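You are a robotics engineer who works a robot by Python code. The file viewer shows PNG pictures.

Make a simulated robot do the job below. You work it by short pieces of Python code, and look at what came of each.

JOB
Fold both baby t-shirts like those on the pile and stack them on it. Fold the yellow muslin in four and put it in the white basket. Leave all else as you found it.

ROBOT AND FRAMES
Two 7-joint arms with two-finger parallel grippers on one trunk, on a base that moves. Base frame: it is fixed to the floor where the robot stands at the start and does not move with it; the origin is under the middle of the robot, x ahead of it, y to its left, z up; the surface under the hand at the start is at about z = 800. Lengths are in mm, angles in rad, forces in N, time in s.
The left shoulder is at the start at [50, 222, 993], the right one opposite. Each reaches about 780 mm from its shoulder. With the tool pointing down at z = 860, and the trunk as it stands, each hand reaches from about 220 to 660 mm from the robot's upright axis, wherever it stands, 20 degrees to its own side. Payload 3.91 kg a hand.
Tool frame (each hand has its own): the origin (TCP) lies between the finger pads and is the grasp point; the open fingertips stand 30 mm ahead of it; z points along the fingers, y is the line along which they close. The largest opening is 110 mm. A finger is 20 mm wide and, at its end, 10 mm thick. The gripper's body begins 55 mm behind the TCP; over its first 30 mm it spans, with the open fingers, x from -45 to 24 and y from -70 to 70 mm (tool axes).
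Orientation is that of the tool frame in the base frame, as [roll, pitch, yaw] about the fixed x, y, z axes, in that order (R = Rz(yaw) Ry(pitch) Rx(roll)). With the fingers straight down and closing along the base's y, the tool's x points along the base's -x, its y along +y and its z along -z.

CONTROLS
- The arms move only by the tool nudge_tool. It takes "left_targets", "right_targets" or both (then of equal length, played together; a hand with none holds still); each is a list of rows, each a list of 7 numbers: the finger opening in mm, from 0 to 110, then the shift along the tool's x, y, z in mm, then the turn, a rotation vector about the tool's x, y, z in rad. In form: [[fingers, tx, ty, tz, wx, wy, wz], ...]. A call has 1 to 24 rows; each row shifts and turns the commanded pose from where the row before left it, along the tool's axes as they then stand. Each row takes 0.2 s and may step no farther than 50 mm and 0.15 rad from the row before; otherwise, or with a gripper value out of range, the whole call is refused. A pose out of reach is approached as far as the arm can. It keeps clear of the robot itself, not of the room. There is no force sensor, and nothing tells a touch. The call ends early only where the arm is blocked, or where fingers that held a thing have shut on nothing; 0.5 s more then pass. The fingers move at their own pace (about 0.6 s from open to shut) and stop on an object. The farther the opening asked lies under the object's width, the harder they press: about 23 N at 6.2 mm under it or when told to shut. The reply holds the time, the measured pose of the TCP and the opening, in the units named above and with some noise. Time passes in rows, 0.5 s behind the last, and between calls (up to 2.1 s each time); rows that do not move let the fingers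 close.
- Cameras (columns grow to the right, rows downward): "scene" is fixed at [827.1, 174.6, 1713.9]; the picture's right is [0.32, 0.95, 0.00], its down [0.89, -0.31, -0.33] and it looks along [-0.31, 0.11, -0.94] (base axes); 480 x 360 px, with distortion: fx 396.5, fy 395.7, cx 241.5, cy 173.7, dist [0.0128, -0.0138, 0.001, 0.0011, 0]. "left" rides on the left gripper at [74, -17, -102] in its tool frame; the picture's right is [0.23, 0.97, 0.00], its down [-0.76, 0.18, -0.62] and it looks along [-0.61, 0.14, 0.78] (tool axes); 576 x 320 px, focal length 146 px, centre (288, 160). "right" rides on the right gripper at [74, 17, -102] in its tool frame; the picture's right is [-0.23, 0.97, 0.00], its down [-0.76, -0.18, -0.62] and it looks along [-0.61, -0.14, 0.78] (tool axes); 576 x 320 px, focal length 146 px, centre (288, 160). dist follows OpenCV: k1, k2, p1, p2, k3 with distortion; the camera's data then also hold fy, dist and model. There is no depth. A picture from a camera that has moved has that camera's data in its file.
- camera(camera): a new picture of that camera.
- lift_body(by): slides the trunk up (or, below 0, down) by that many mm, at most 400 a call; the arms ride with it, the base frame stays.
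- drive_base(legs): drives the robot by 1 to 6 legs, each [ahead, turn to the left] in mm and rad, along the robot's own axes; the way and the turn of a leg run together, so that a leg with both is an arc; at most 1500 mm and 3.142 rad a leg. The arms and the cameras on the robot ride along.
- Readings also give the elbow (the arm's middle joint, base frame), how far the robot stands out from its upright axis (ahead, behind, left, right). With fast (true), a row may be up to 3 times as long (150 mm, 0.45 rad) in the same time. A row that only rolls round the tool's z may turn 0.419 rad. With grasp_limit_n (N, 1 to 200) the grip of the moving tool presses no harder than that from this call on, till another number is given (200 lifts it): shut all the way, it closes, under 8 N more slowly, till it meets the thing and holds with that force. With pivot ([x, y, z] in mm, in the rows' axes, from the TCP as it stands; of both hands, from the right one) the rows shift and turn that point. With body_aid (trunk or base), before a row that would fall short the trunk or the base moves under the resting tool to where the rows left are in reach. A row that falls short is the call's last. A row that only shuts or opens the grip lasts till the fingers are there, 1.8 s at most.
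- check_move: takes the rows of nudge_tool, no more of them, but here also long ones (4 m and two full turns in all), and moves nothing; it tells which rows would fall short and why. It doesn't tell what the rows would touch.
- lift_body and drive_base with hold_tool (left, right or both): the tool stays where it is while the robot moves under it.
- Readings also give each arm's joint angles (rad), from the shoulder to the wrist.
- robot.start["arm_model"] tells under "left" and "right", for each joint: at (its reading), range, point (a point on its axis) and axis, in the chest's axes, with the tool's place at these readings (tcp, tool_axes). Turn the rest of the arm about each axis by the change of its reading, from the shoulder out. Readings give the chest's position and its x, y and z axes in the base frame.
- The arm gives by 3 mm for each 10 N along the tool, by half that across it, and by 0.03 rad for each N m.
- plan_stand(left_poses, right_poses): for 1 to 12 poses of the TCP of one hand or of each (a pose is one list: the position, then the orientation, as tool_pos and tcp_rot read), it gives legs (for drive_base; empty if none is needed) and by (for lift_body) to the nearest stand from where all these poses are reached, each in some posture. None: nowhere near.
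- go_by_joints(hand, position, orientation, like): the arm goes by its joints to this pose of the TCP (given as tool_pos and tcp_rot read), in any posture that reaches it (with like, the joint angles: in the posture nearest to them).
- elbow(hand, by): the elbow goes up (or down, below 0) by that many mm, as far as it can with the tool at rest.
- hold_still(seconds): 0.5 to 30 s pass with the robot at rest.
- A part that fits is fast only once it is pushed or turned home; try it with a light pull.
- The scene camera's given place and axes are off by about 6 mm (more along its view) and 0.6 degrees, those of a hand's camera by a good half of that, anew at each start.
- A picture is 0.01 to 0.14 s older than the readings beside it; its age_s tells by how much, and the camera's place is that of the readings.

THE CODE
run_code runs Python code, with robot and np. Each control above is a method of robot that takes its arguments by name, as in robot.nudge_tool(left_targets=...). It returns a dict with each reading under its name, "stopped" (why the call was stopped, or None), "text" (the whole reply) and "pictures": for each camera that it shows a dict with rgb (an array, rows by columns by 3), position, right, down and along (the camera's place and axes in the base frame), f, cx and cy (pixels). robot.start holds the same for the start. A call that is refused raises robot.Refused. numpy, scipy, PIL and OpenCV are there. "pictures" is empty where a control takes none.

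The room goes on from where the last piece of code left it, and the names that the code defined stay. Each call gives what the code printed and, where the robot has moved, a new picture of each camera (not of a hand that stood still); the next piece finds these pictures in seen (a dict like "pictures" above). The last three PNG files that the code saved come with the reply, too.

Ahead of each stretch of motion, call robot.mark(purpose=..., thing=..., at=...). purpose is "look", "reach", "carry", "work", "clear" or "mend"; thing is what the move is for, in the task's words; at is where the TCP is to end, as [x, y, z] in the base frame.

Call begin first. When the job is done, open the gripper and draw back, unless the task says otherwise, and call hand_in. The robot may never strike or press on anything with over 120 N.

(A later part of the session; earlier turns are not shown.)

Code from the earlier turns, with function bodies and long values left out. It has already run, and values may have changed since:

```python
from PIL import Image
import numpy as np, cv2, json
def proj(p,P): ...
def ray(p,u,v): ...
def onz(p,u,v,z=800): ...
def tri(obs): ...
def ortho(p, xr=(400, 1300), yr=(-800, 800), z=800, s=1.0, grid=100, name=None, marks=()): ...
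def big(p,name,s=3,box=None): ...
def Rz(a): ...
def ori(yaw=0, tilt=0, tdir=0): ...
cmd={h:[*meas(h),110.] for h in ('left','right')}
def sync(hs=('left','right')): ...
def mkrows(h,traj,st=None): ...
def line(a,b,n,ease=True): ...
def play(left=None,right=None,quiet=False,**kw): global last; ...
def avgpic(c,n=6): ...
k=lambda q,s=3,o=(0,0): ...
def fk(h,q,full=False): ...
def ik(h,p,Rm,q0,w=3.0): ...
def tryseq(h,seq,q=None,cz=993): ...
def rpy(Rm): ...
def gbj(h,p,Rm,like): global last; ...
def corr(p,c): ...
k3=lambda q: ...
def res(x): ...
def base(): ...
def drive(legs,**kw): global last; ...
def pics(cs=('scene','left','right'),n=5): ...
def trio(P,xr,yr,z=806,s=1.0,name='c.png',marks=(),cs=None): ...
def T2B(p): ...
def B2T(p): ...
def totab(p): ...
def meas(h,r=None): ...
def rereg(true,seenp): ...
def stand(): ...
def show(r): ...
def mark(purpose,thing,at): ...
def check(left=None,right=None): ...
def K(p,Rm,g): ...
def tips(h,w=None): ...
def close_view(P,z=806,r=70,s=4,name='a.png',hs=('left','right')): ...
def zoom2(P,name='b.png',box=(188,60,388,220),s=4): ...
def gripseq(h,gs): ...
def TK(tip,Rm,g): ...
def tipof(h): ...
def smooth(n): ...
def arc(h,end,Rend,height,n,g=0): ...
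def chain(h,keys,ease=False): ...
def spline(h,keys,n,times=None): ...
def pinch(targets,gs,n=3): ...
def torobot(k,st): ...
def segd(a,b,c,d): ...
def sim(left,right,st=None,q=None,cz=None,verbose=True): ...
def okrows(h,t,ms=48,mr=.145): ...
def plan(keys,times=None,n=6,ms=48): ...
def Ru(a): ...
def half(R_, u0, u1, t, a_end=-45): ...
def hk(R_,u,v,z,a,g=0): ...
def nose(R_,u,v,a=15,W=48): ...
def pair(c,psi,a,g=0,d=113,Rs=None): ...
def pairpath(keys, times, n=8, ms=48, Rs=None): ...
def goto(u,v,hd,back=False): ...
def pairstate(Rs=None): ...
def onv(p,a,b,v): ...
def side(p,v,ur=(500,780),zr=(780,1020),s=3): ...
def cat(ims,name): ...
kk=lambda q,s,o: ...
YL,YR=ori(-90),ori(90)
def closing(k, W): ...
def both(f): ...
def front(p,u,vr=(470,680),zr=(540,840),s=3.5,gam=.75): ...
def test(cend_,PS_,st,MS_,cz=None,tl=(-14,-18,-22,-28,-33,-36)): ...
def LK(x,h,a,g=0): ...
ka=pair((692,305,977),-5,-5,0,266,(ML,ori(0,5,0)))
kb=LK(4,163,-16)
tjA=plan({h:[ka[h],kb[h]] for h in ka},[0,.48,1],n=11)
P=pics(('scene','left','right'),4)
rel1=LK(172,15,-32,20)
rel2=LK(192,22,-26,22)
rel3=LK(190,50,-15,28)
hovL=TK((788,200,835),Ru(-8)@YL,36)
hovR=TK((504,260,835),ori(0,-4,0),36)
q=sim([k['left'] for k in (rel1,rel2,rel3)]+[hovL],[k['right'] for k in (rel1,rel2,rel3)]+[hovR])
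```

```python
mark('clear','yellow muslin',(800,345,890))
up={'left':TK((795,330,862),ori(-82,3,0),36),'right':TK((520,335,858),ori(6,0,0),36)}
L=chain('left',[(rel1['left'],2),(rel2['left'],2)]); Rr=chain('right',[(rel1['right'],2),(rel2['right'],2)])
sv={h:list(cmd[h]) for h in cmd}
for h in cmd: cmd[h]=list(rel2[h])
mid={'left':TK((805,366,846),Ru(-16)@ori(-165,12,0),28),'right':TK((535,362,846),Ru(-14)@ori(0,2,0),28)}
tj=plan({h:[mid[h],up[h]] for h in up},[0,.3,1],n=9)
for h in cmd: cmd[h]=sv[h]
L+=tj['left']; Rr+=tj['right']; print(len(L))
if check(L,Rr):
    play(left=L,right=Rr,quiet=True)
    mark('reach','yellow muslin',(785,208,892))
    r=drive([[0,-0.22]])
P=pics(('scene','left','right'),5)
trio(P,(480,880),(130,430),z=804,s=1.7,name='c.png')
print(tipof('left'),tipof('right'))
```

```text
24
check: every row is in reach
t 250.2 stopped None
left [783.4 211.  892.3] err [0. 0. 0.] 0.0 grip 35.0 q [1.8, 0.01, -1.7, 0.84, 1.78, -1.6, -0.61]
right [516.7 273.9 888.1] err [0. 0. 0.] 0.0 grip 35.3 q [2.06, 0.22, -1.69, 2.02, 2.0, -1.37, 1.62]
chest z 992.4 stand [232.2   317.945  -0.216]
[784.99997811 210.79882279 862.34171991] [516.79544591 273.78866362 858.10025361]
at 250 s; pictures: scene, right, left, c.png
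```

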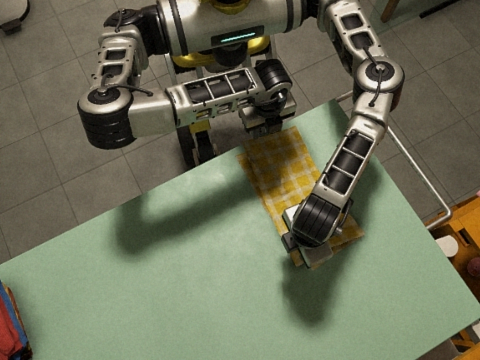

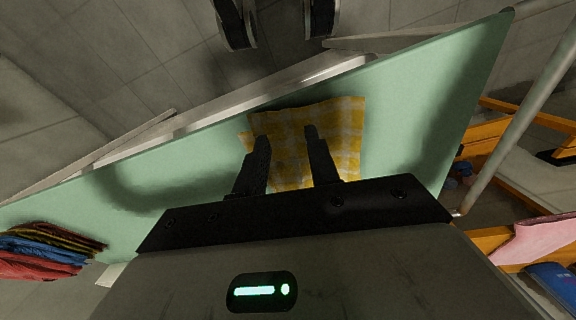

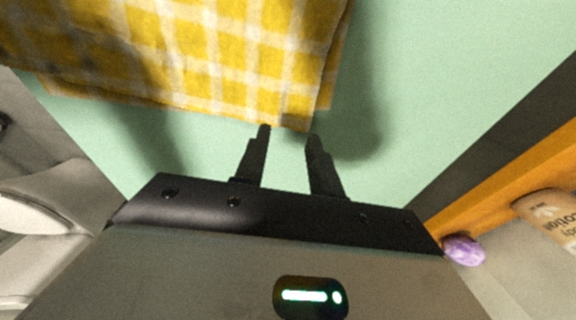

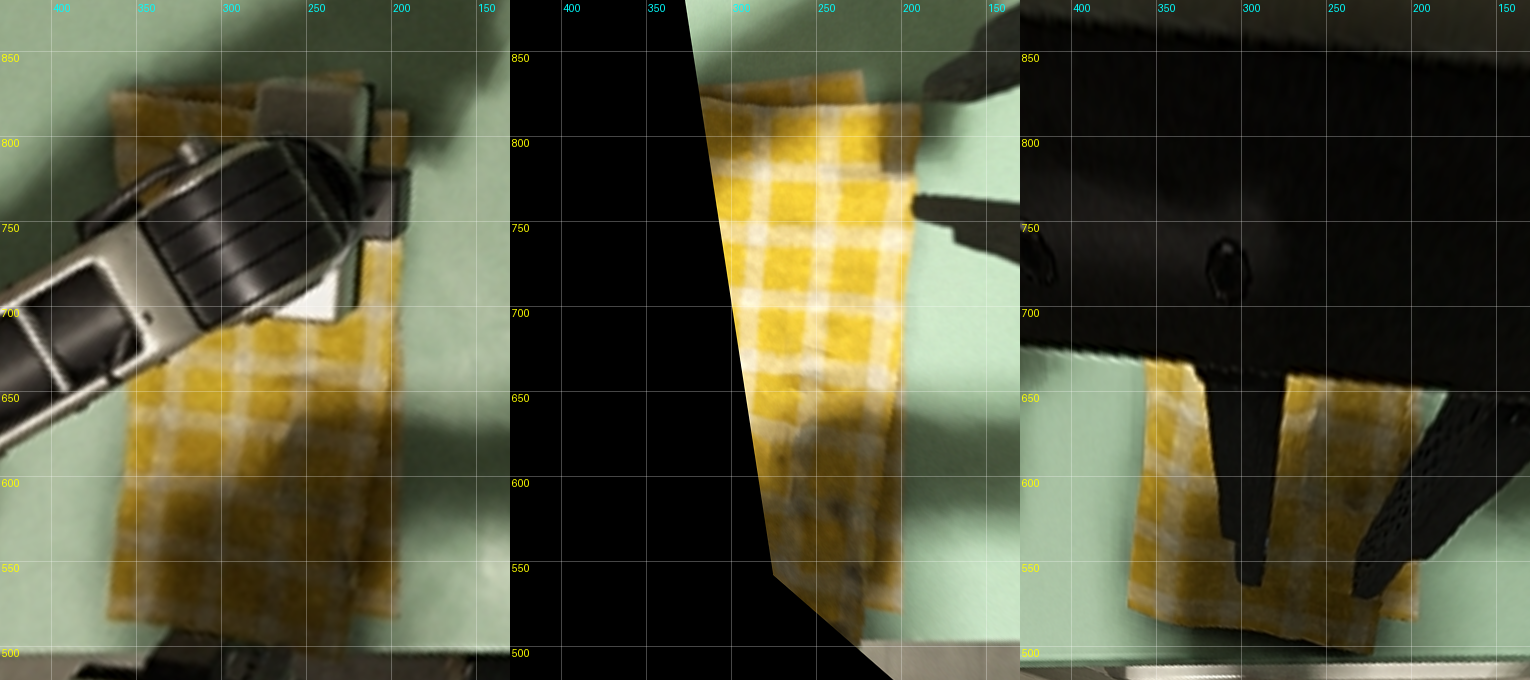

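```python
def gam(im,g=.6): return Image.fromarray((255*(np.asarray(im)/255.)**g).astype(np.uint8))
P=pics(('scene','left','right'),8)
a=ortho(P['left'],xr=(730,860),yr=(160,290),z=803,s=6,grid=10)
b=gam(ortho(P['right'],xr=(470,600),yr=(180,310),z=803,s=6,grid=10),.55)
cat([a,b],'a.png')
big(P['right'],'b.png',6,(200,60,400,200)); gam(Image.open('b.png'),.6).save('b.png')
big(P['left'],'c.png',6,(200,20,400,160))
```

```text
at 250 s; pictures: a.png, b.png, c.png
```

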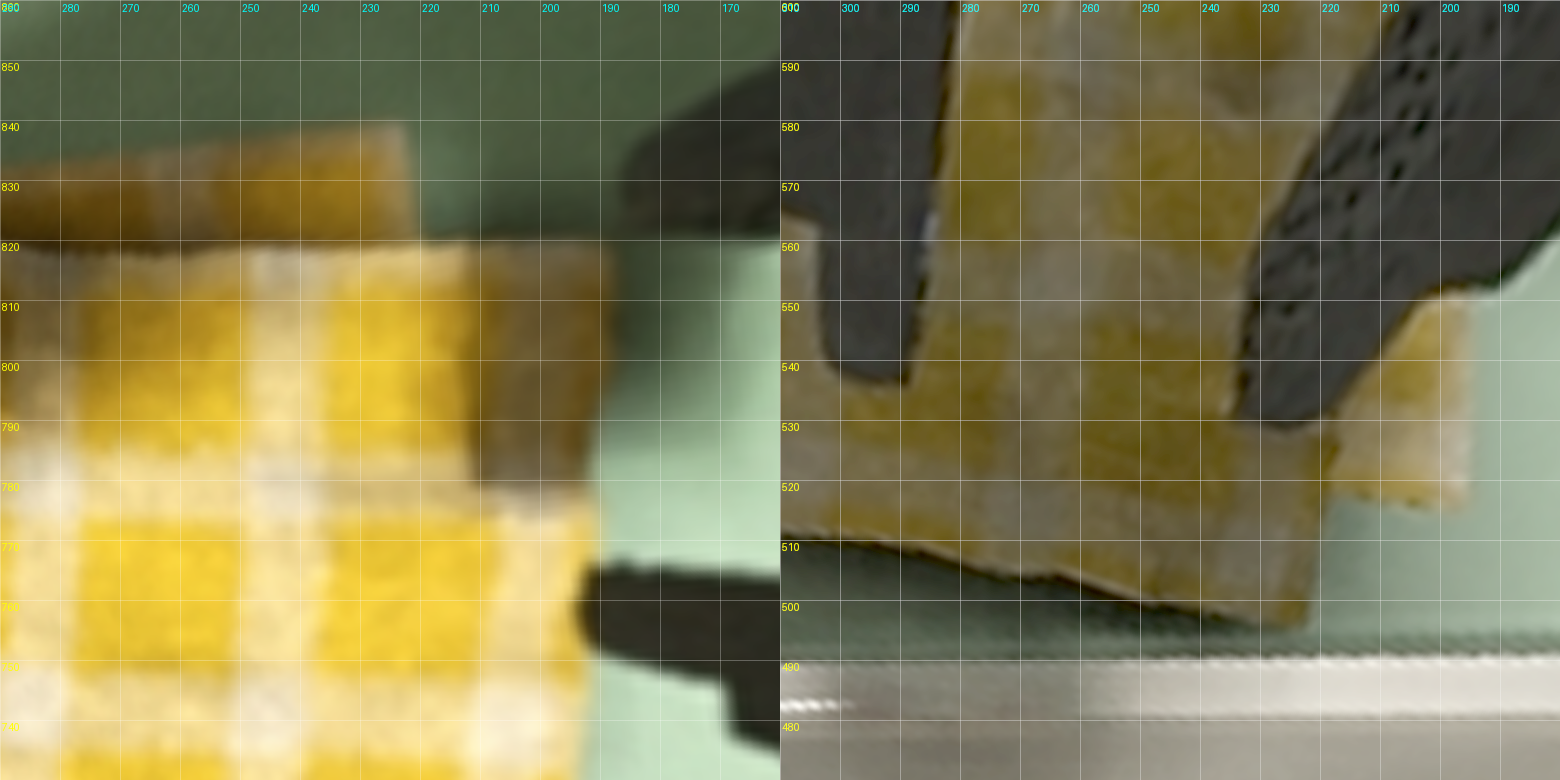

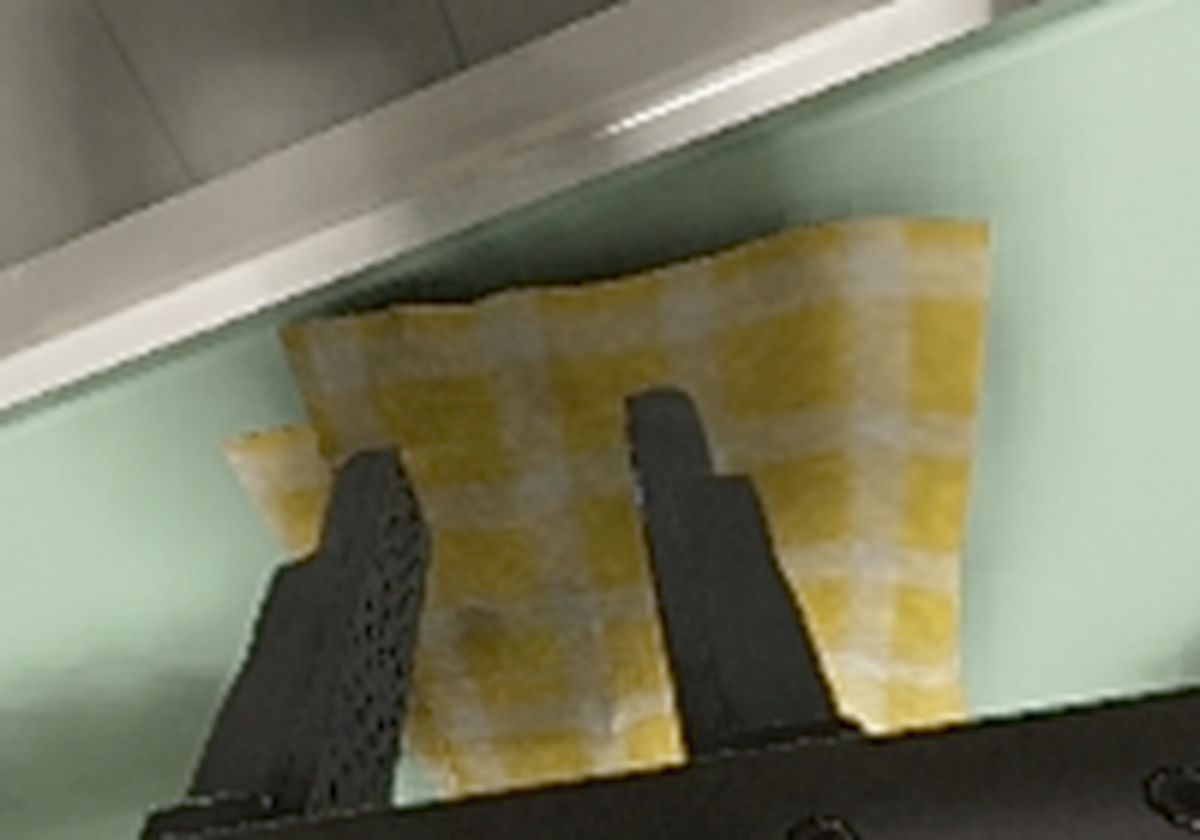

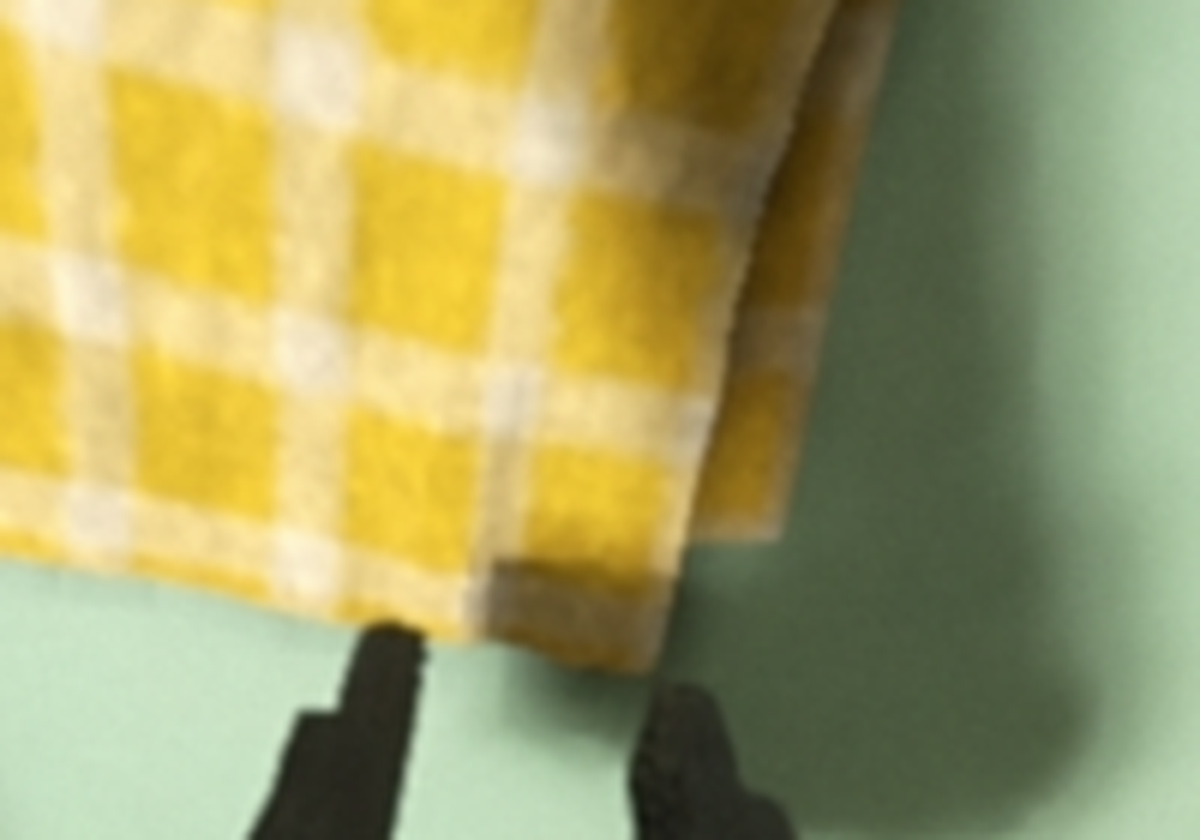

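```python
CL=ori(-95.5); CR=ori(-7)
mark('reach','yellow muslin',(786,203,830))
tj=plan({'left':[TK((786,203,822),CL,35),TK((786,203,800.5),CL,35)],'right':[TK((505,255,822),CR,35),TK((505,255,800.5),CR,35)]},[0,.6,1],n=6)
if check(tj['left'],tj['right']): play(**tj)
P=pics(('left','right'),6)
a=ortho(P['left'],xr=(730,860),yr=(160,290),z=803,s=6,grid=10,marks=tips('left'))
b=gam(ortho(P['right'],xr=(470,600),yr=(180,310),z=803,s=6,grid=10,marks=tips('right')),.55)
cat([a,b],'a.png')
```

```text
check: every row is in reach
t 251.9 stopped None
left [785.7 202.9 831.4] err [-0.3 -0.1  0.9] 0.005 grip 35.0 q [1.68, -0.04, -1.7, 0.75, 1.74, -1.56, -0.67]
right [504.8 255.2 831.4] err [-0.2  0.2  0.9] 0.005 grip 35.3 q [1.97, 0.26, -1.8, 2.14, 1.84, -1.27, 1.71]
chest z 992.5 stand [232.2   317.945  -0.216]
at 252 s; pictures: scene, right, left, a.png
```

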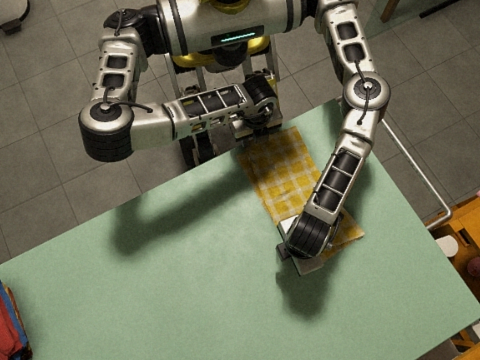

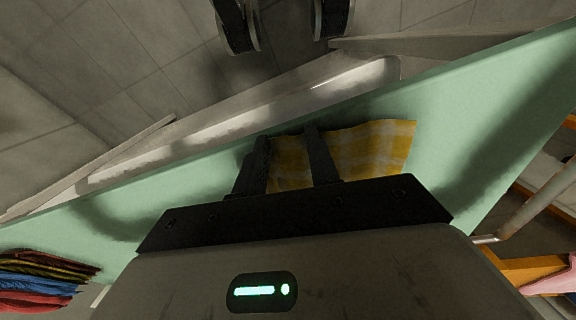

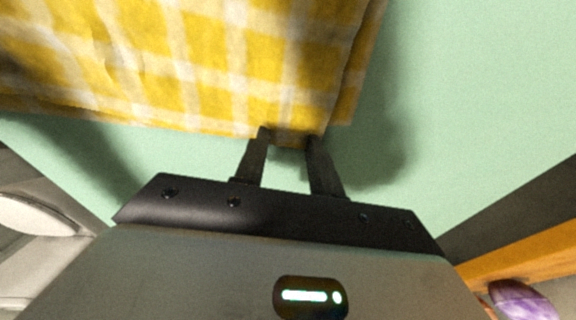

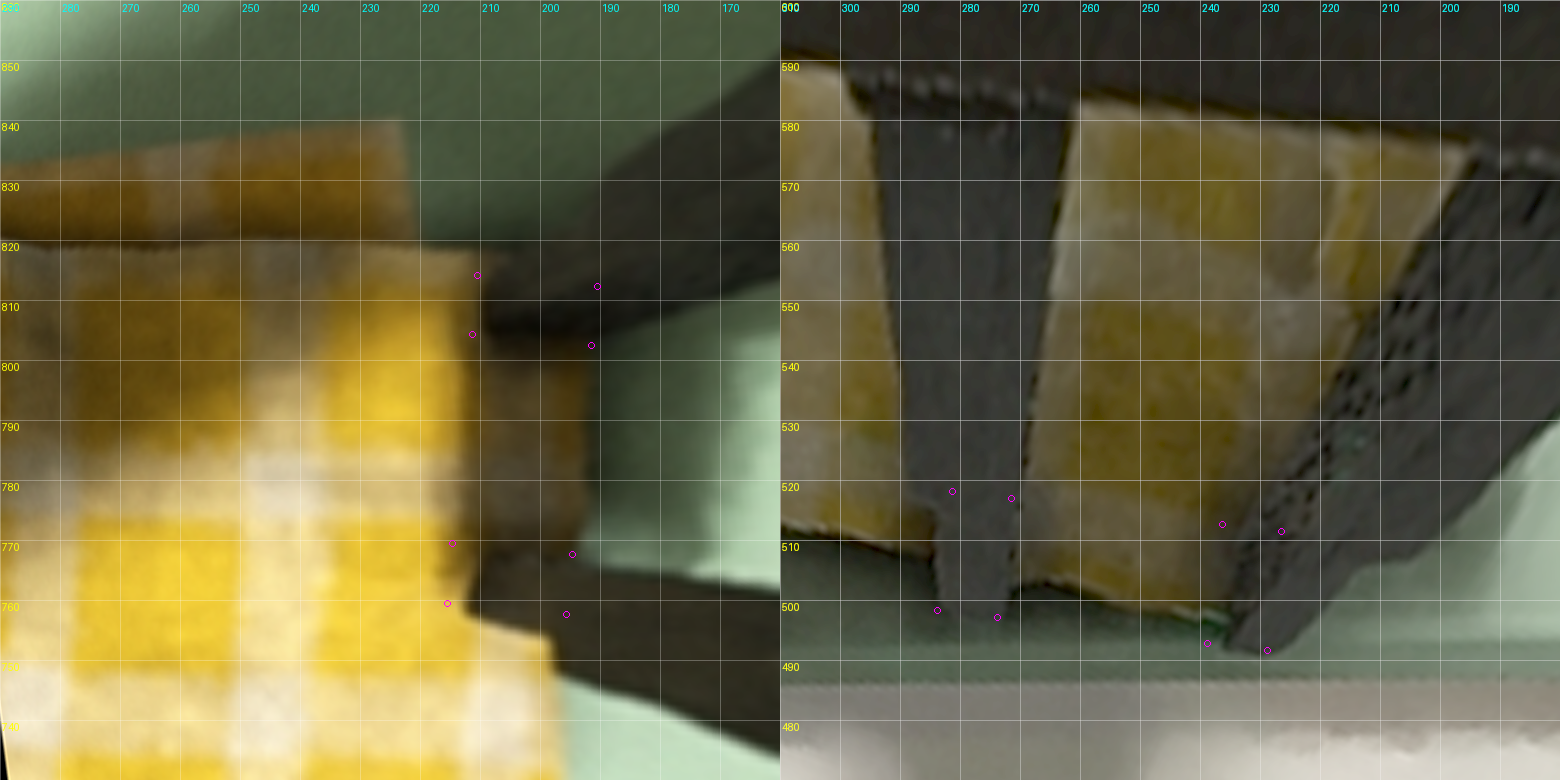

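```python
eL=CL[:,1]*np.sign(-CL[0,1]); eR=CR[:,1]*np.sign(CR[1,1]); print(eL,eR)
ws=(28,21,14,7,0,0)
sh=(4,7.5,11,14,15,15)
L=[TK(np.array([786,203,800.5])+eL*s,CL,w) for w,s in zip(ws,sh)]
Rr=[TK(np.array([505,255,800.5])+eR*s*0.7,CR,w) for w,s in zip(ws,sh)]
play(left=L,right=Rr)
P=pics(('left','right'),6)
zoom2(P,'a.png'); gam(Image.open('a.png'),.7).save('a.png')
```

```text
[-0.9953962   0.09584575 -0.        ] [0.12186934 0.99254615 0.        ]
t 258.3 stopped None
left [770.9 204.7 831.4] err [-0.1  0.3  0.9] 0.004 grip 2.4 q [1.69, 0.01, -1.7, 0.88, 1.74, -1.55, -0.6]
right [506.1 265.6 831.4] err [-0.2  0.2  0.9] 0.006 grip 2.1 q [1.97, 0.22, -1.79, 2.11, 1.85, -1.27, 1.72]
chest z 992.4 stand [232.2   317.945  -0.216]
at 258 s; pictures: scene, right, left, a.png
```

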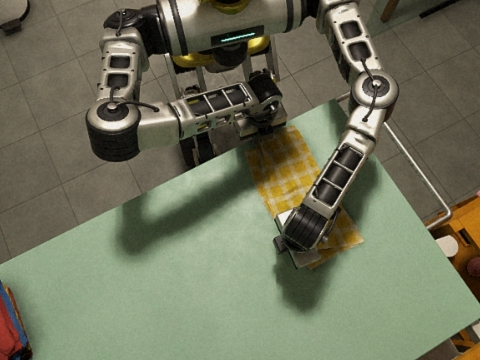

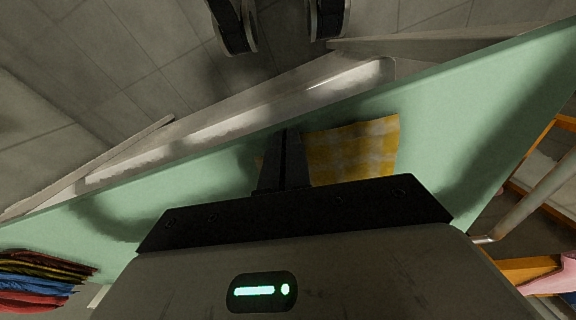

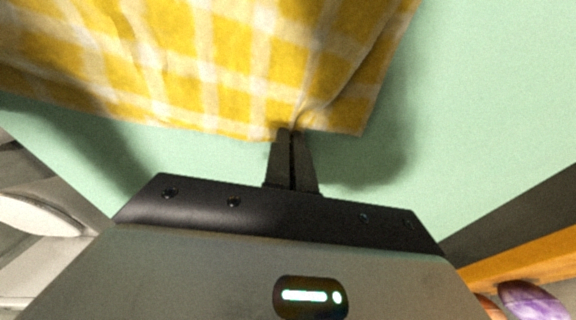

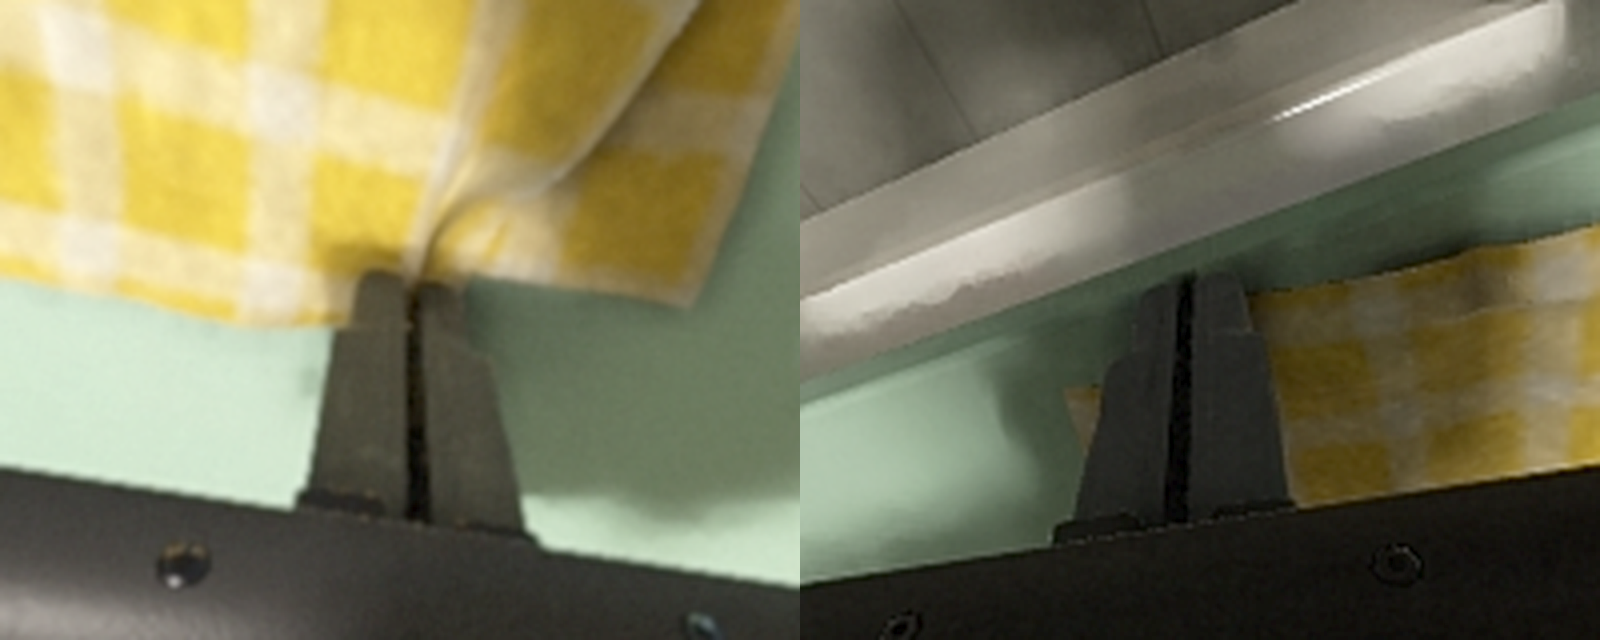

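```python
mark('work','yellow muslin',(784,330,965))
keys={'left':[TK((772,212,835),ori(-95),0),TK((777,258,898),ori(-93),0),TK((783,330,935),ori(-90),0)],
      'right':[TK((507,266,828),ori(-6),0),TK((513,283,880),ori(-3),0),TK((520,322,908),ori(0),0)]}
tj=plan(keys,[0,.22,.6,1],n=10)
if check(tj['left'],tj['right']): play(**tj)
P=pics(('scene','left','right'),5)
trio(P,(480,880),(130,430),z=803,s=1.7,name='c.png')
```

```text
check: every row is in reach
t 260.7 stopped None
left [783.9 330.1 965.9] err [0.9 0.1 0.9] 0.008 grip 2.4 q [1.93, 0.35, -1.63, 1.09, 1.85, -1.78, -0.61]
right [520.2 322.1 938.1] err [0.2 0.1 0.1] 0.006 grip 2.1 q [2.1, 0.07, -1.57, 1.82, 2.1, -1.48, 1.52]
chest z 992.4 stand [232.2   317.945  -0.216]
at 262 s; pictures: scene, right, left, c.png
```

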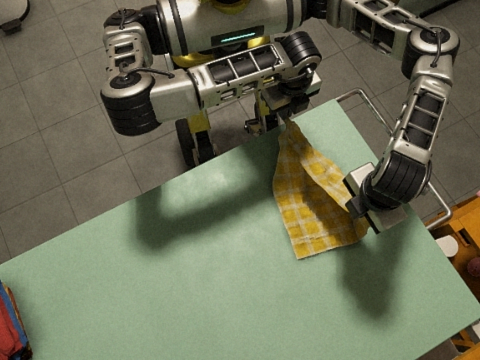

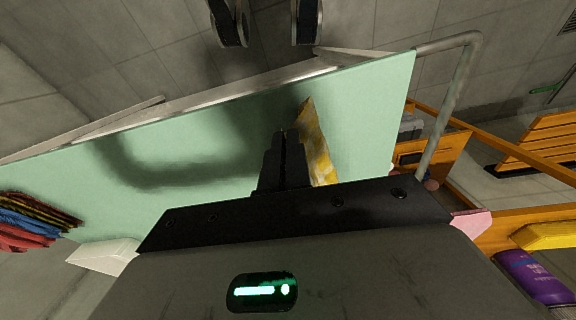

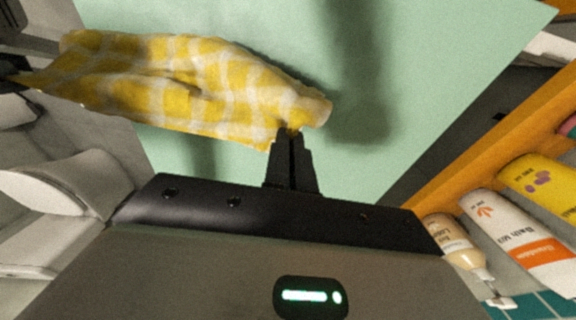

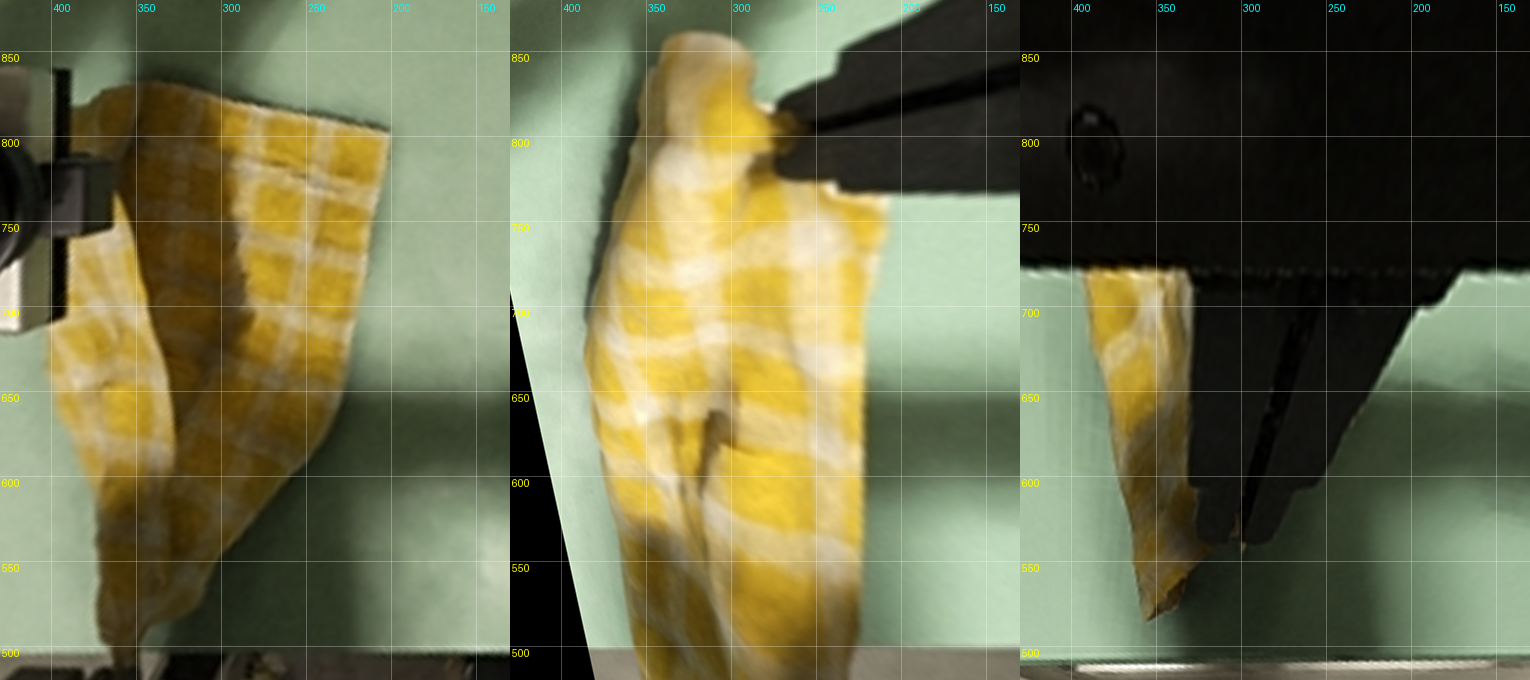

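```python
P=pics(('scene','left','right'),8)
big(P['scene'],'a.png',6,(240,90,400,280)); gam(Image.open('a.png'),.65).save('a.png')
big(P['left'],'b.png',4,(0,0,380,200))
big(P['right'],'c.png',8,(240,80,360,200)); gam(Image.open('c.png'),.55).save('c.png')
```

```text
at 263 s; pictures: a.png, b.png, c.png
```

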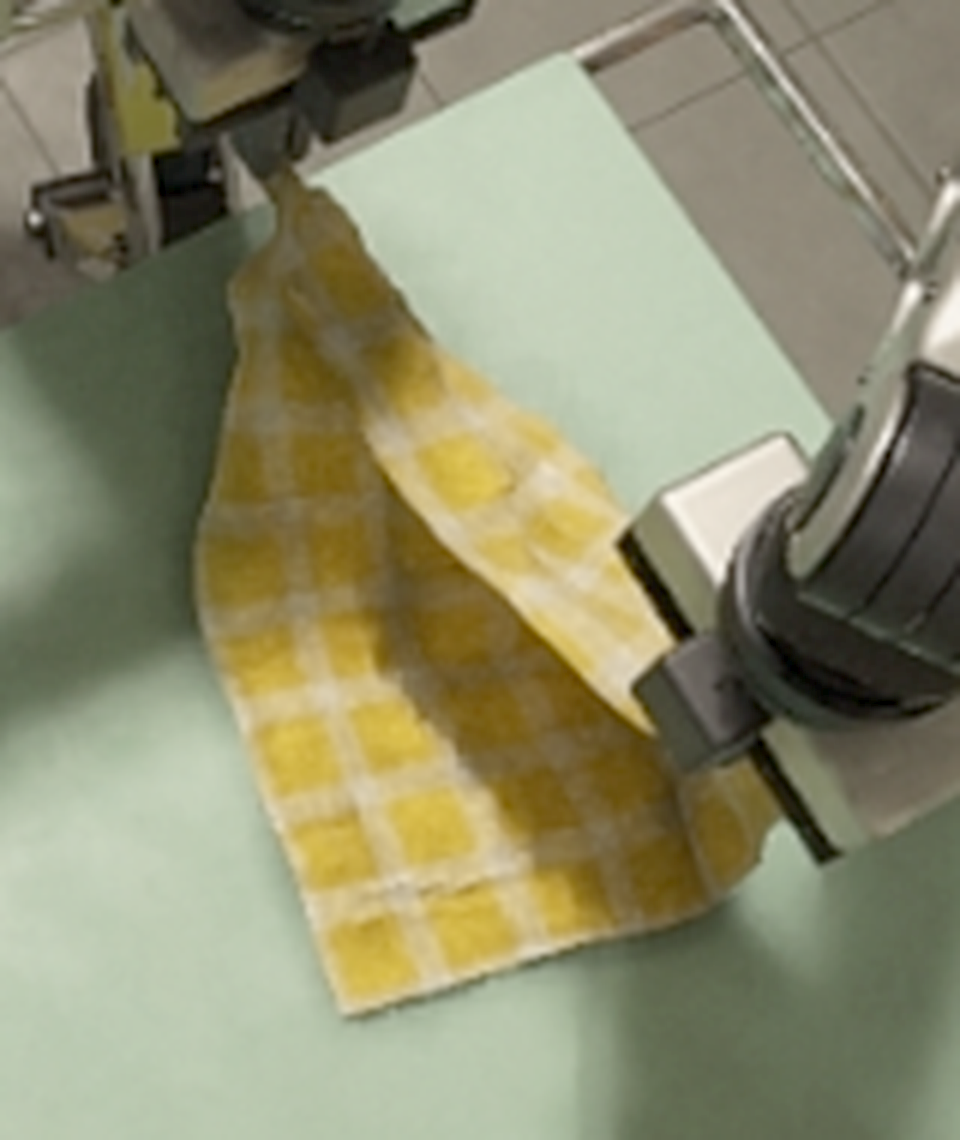

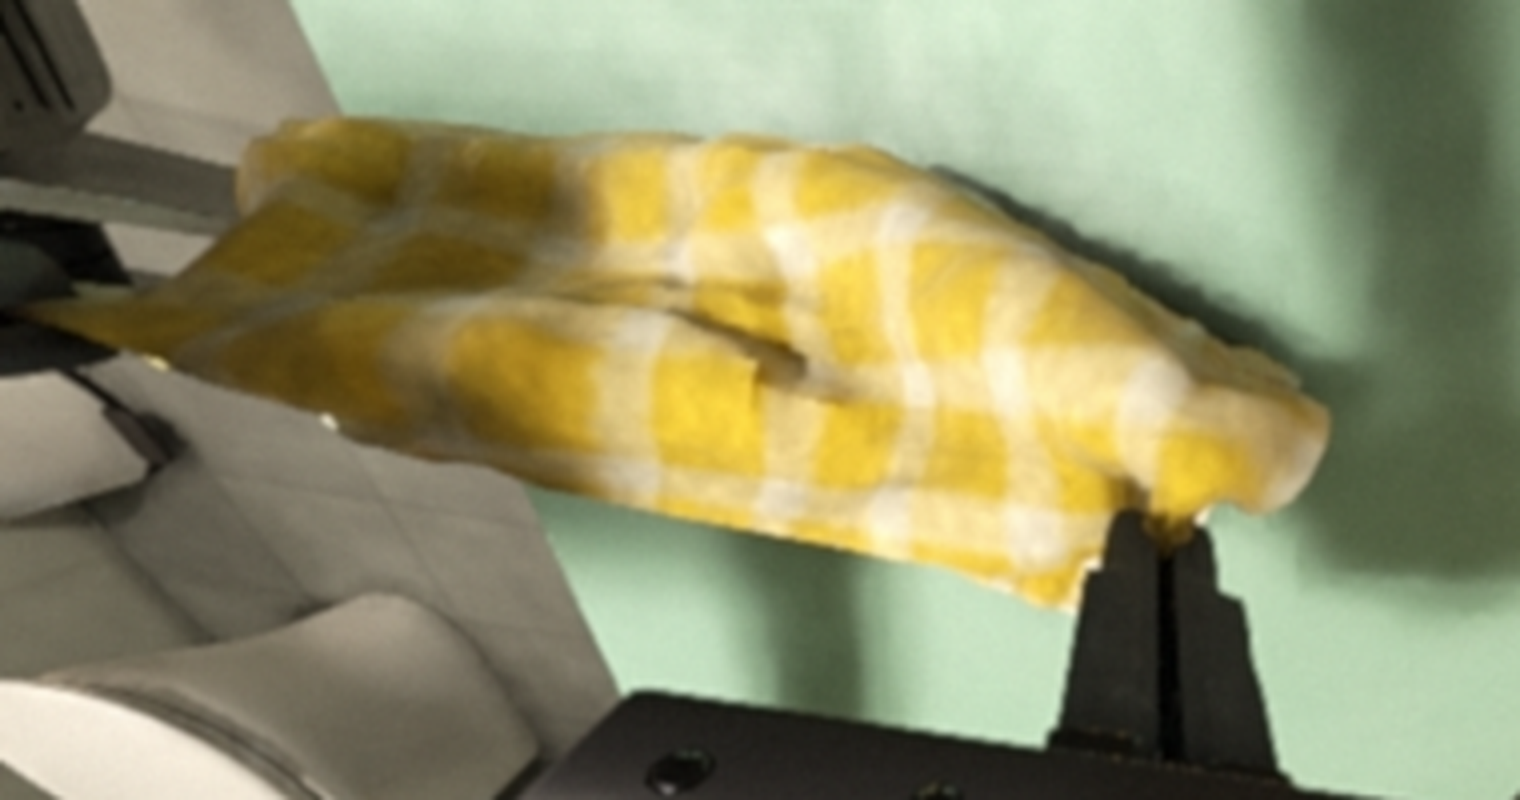

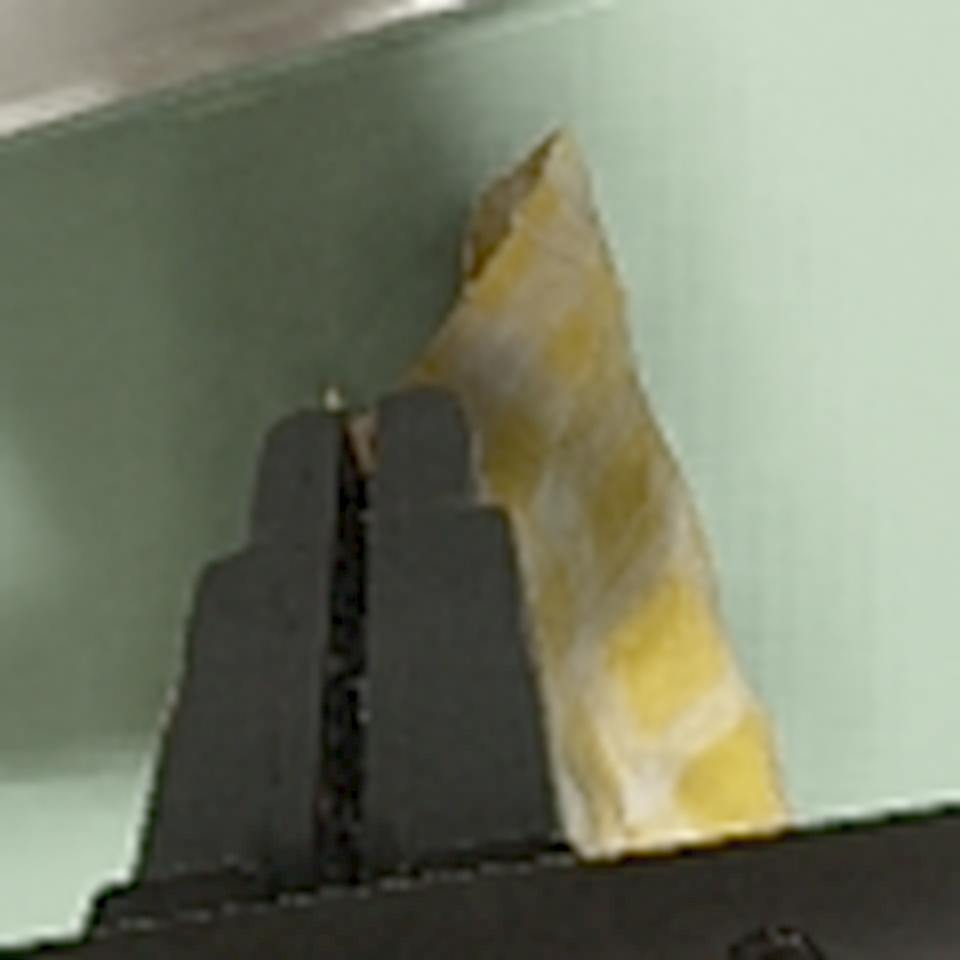

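```python
mark('mend','yellow muslin',(508,258,836))
keys={'left':[TK((779,280,908),ori(-92),0),TK((774,240,865),ori(-93),0),TK((772,228,836),ori(-93),0)],
      'right':[TK((512,278,882),ori(-3),0),TK((507,252,843),ori(-6),0),TK((507,259,806),ori(-7),0)]}
tj=plan(keys,[0,.38,.72,1],n=11)
if check(tj['left'],tj['right']): play(**tj)
P=pics(('scene','left','right'),5)
trio(P,(460,880),(130,430),z=803,s=1.7,name='c.png'); gam(Image.open('c.png'),.7).save('c.png')
```

```text
check: every row is in reach
t 265.7 stopped None
left [771.6 227.5 865.8] err [-0.4 -0.5 -0.2] 0.005 grip 2.4 q [1.75, 0.09, -1.68, 0.96, 1.77, -1.6, -0.55]
right [506.8 259.3 836.1] err [-0.2  0.3  0.1] 0.005 grip 2.1 q [1.98, 0.25, -1.79, 2.13, 1.86, -1.27, 1.7]
chest z 992.7 stand [232.2   317.945  -0.216]
at 266 s; pictures: scene, right, left, c.png
```

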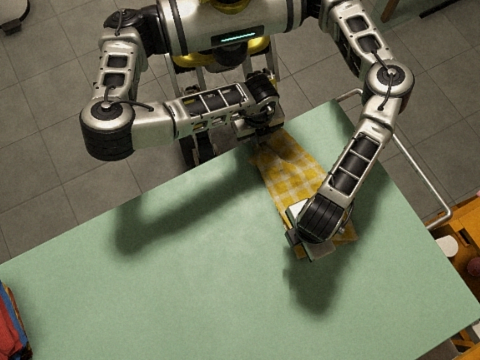

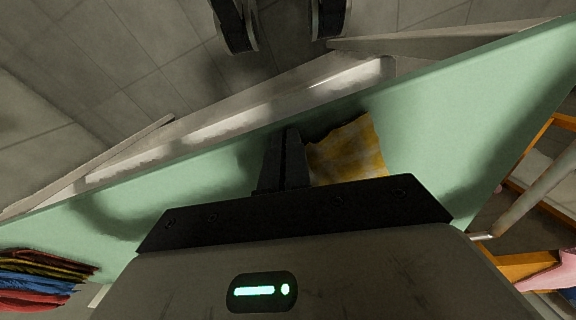

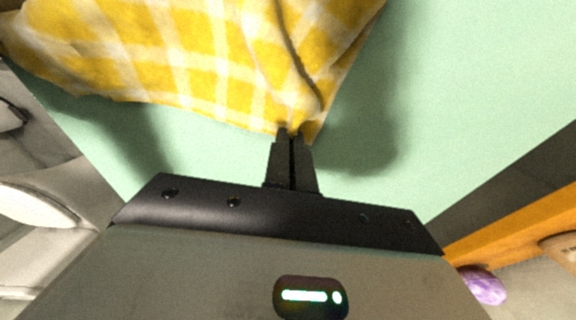

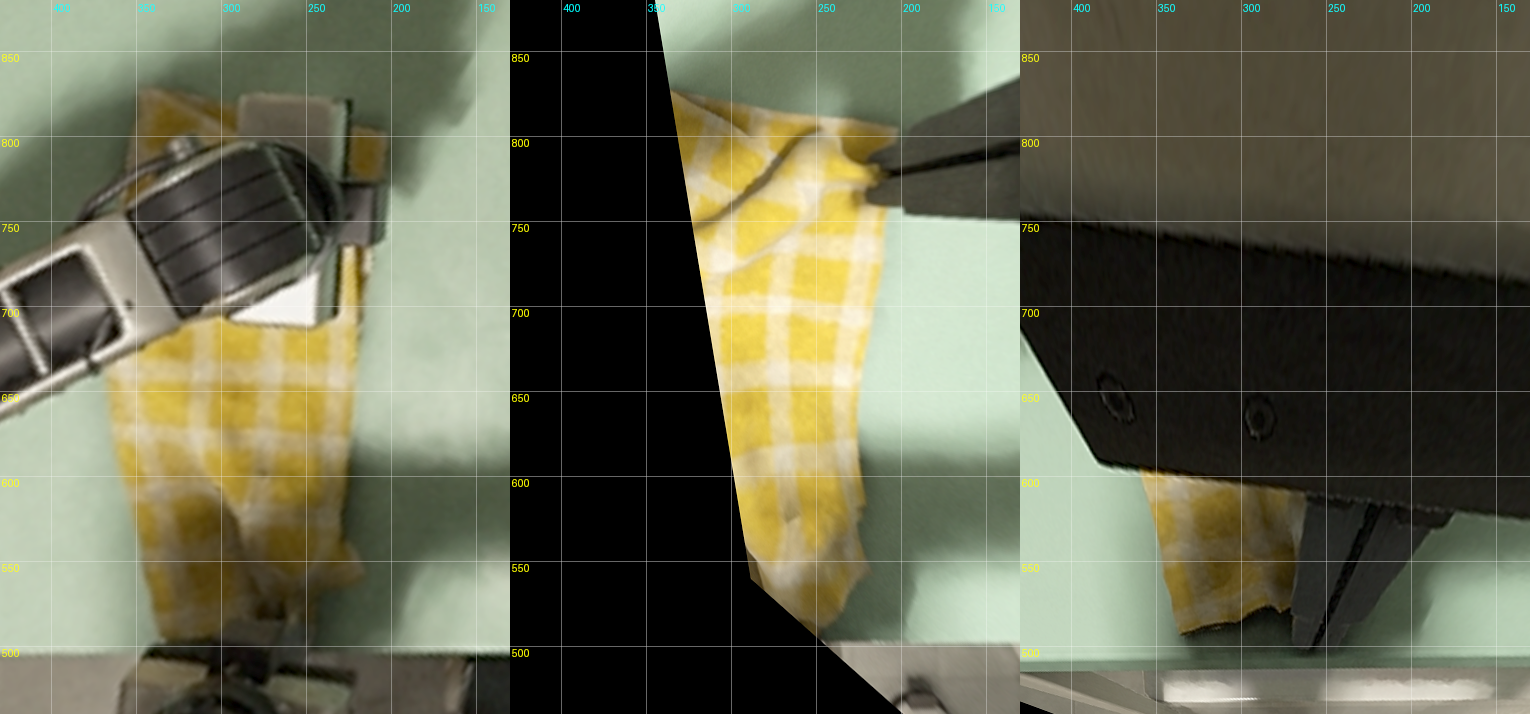

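```python
P=pics(('scene','left','right'),8)
big(P['scene'],'a.png',7,(230,110,380,280)); gam(Image.open('a.png'),.6).save('a.png')
big(P['left'],'b.png',4,(0,0,400,180))
big(P['right'],'c.png',7,(240,90,400,200)); gam(Image.open('c.png'),.55).save('c.png')
```

```text
at 266 s; pictures: a.png, b.png, c.png
```

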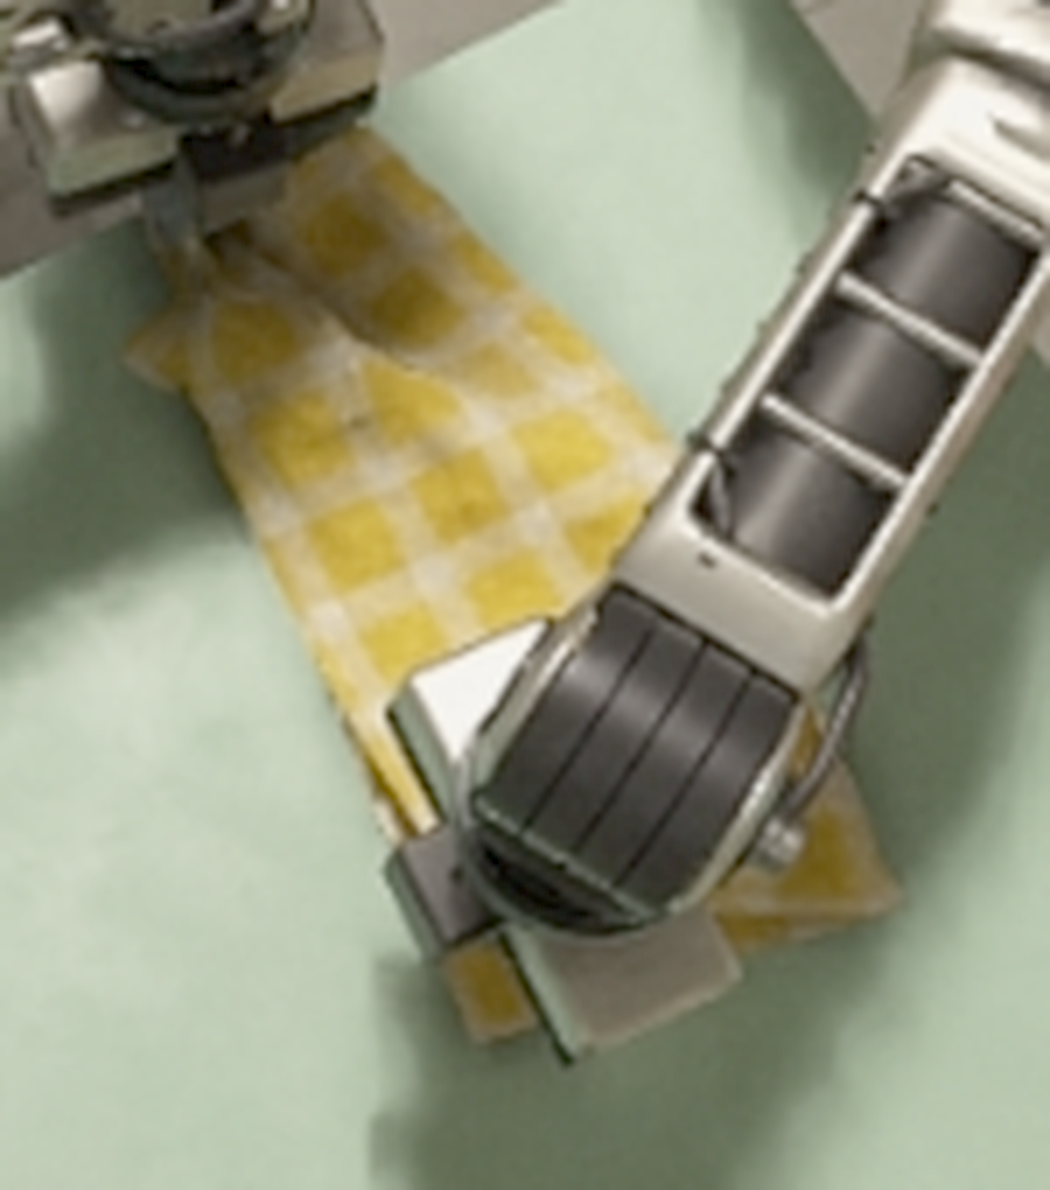

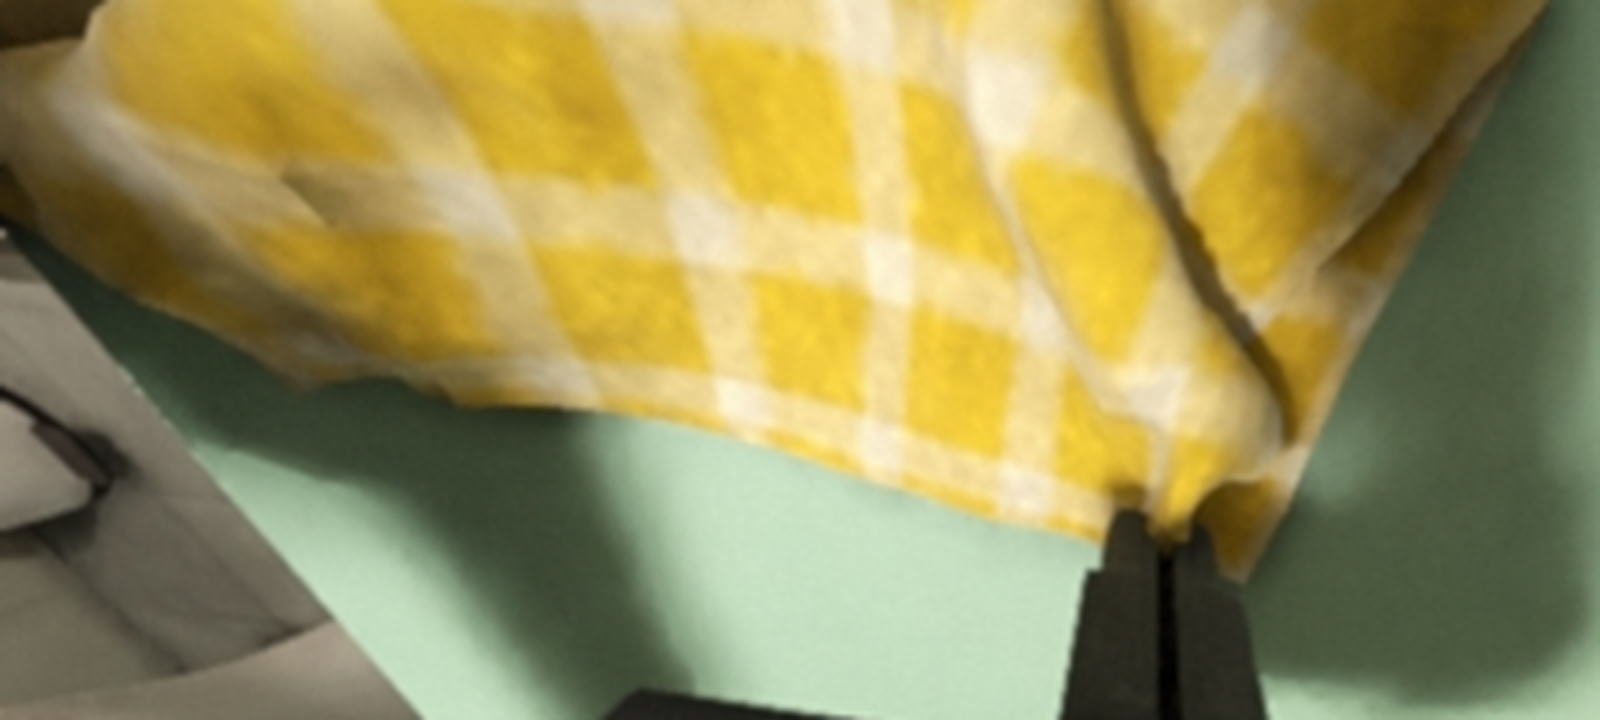

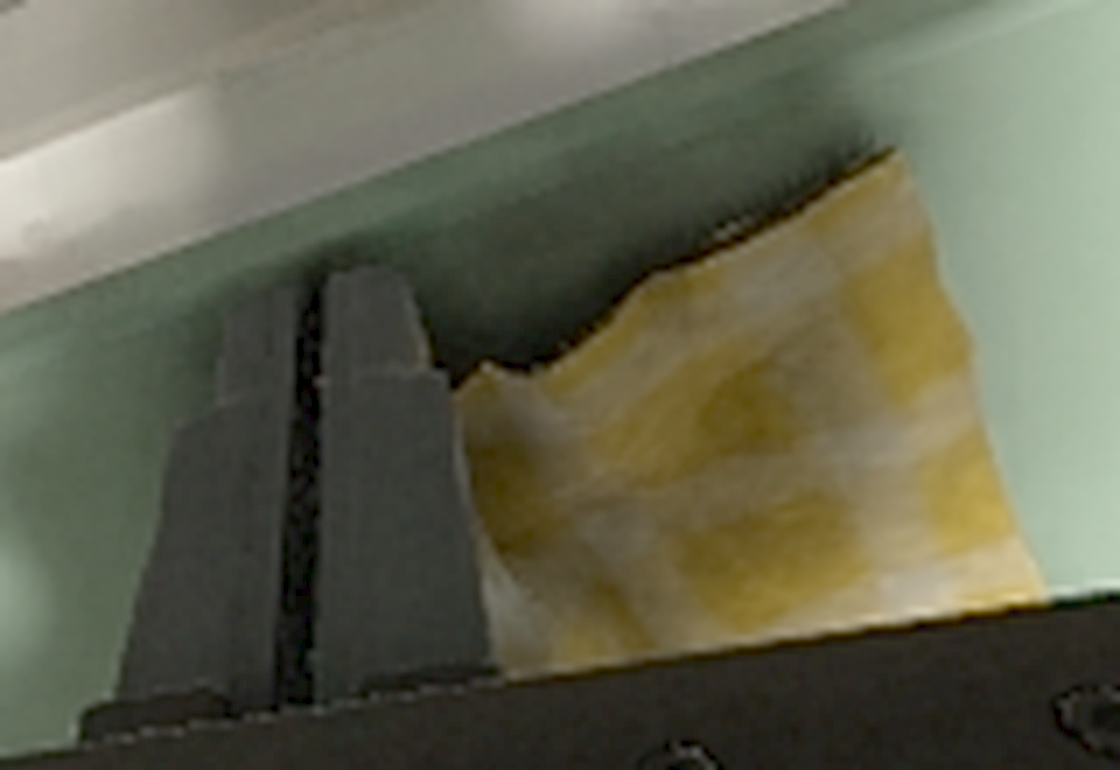

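```python
mark('mend','yellow muslin',(560,180,900))
Rr=chain('right',[(TK((507,256,806),CR,16),1),(TK((507,248,806),CR,26),1),(TK((505,200,806),CR,26),3)])
sv=list(cmd['right']); cmd['right']=list(Rr[-1]); t2=plan({'right':[TK((512,178,830),ori(0),30),TK((545,160,885),ori(25),35)]},[0,.4,1],n=6)['right']; cmd['right']=sv
Rr+=t2
if check(None,Rr): play(right=Rr)
P=pics(('scene','left','right'),6)
trio(P,(460,880),(130,430),z=803,s=1.7,name='c.png'); gam(Image.open('c.png'),.7).save('c.png')
big(P['scene'],'a.png',7,(220,110,380,280)); gam(Image.open('a.png'),.6).save('a.png')
big(P['right'],'b.png',5,(240,20,560,220)); gam(Image.open('b.png'),.55).save('b.png')
```

```text
check: every row is in reach
t 268.7 stopped None
left [771.8 227.7 866.2] err [-0.2 -0.3  0.2] 0.005 grip 2.4 q [1.75, 0.09, -1.68, 0.96, 1.77, -1.6, -0.55]
right [545.  159.5 915.6] err [-0.  -0.5  0.6] 0.005 grip 36.0 q [2.04, 0.6, -1.68, 2.06, 1.99, -1.54, 0.78]
chest z 993.3 stand [232.2   317.945  -0.216]
at 269 s; pictures: scene, right, c.png, a.png, b.png
```

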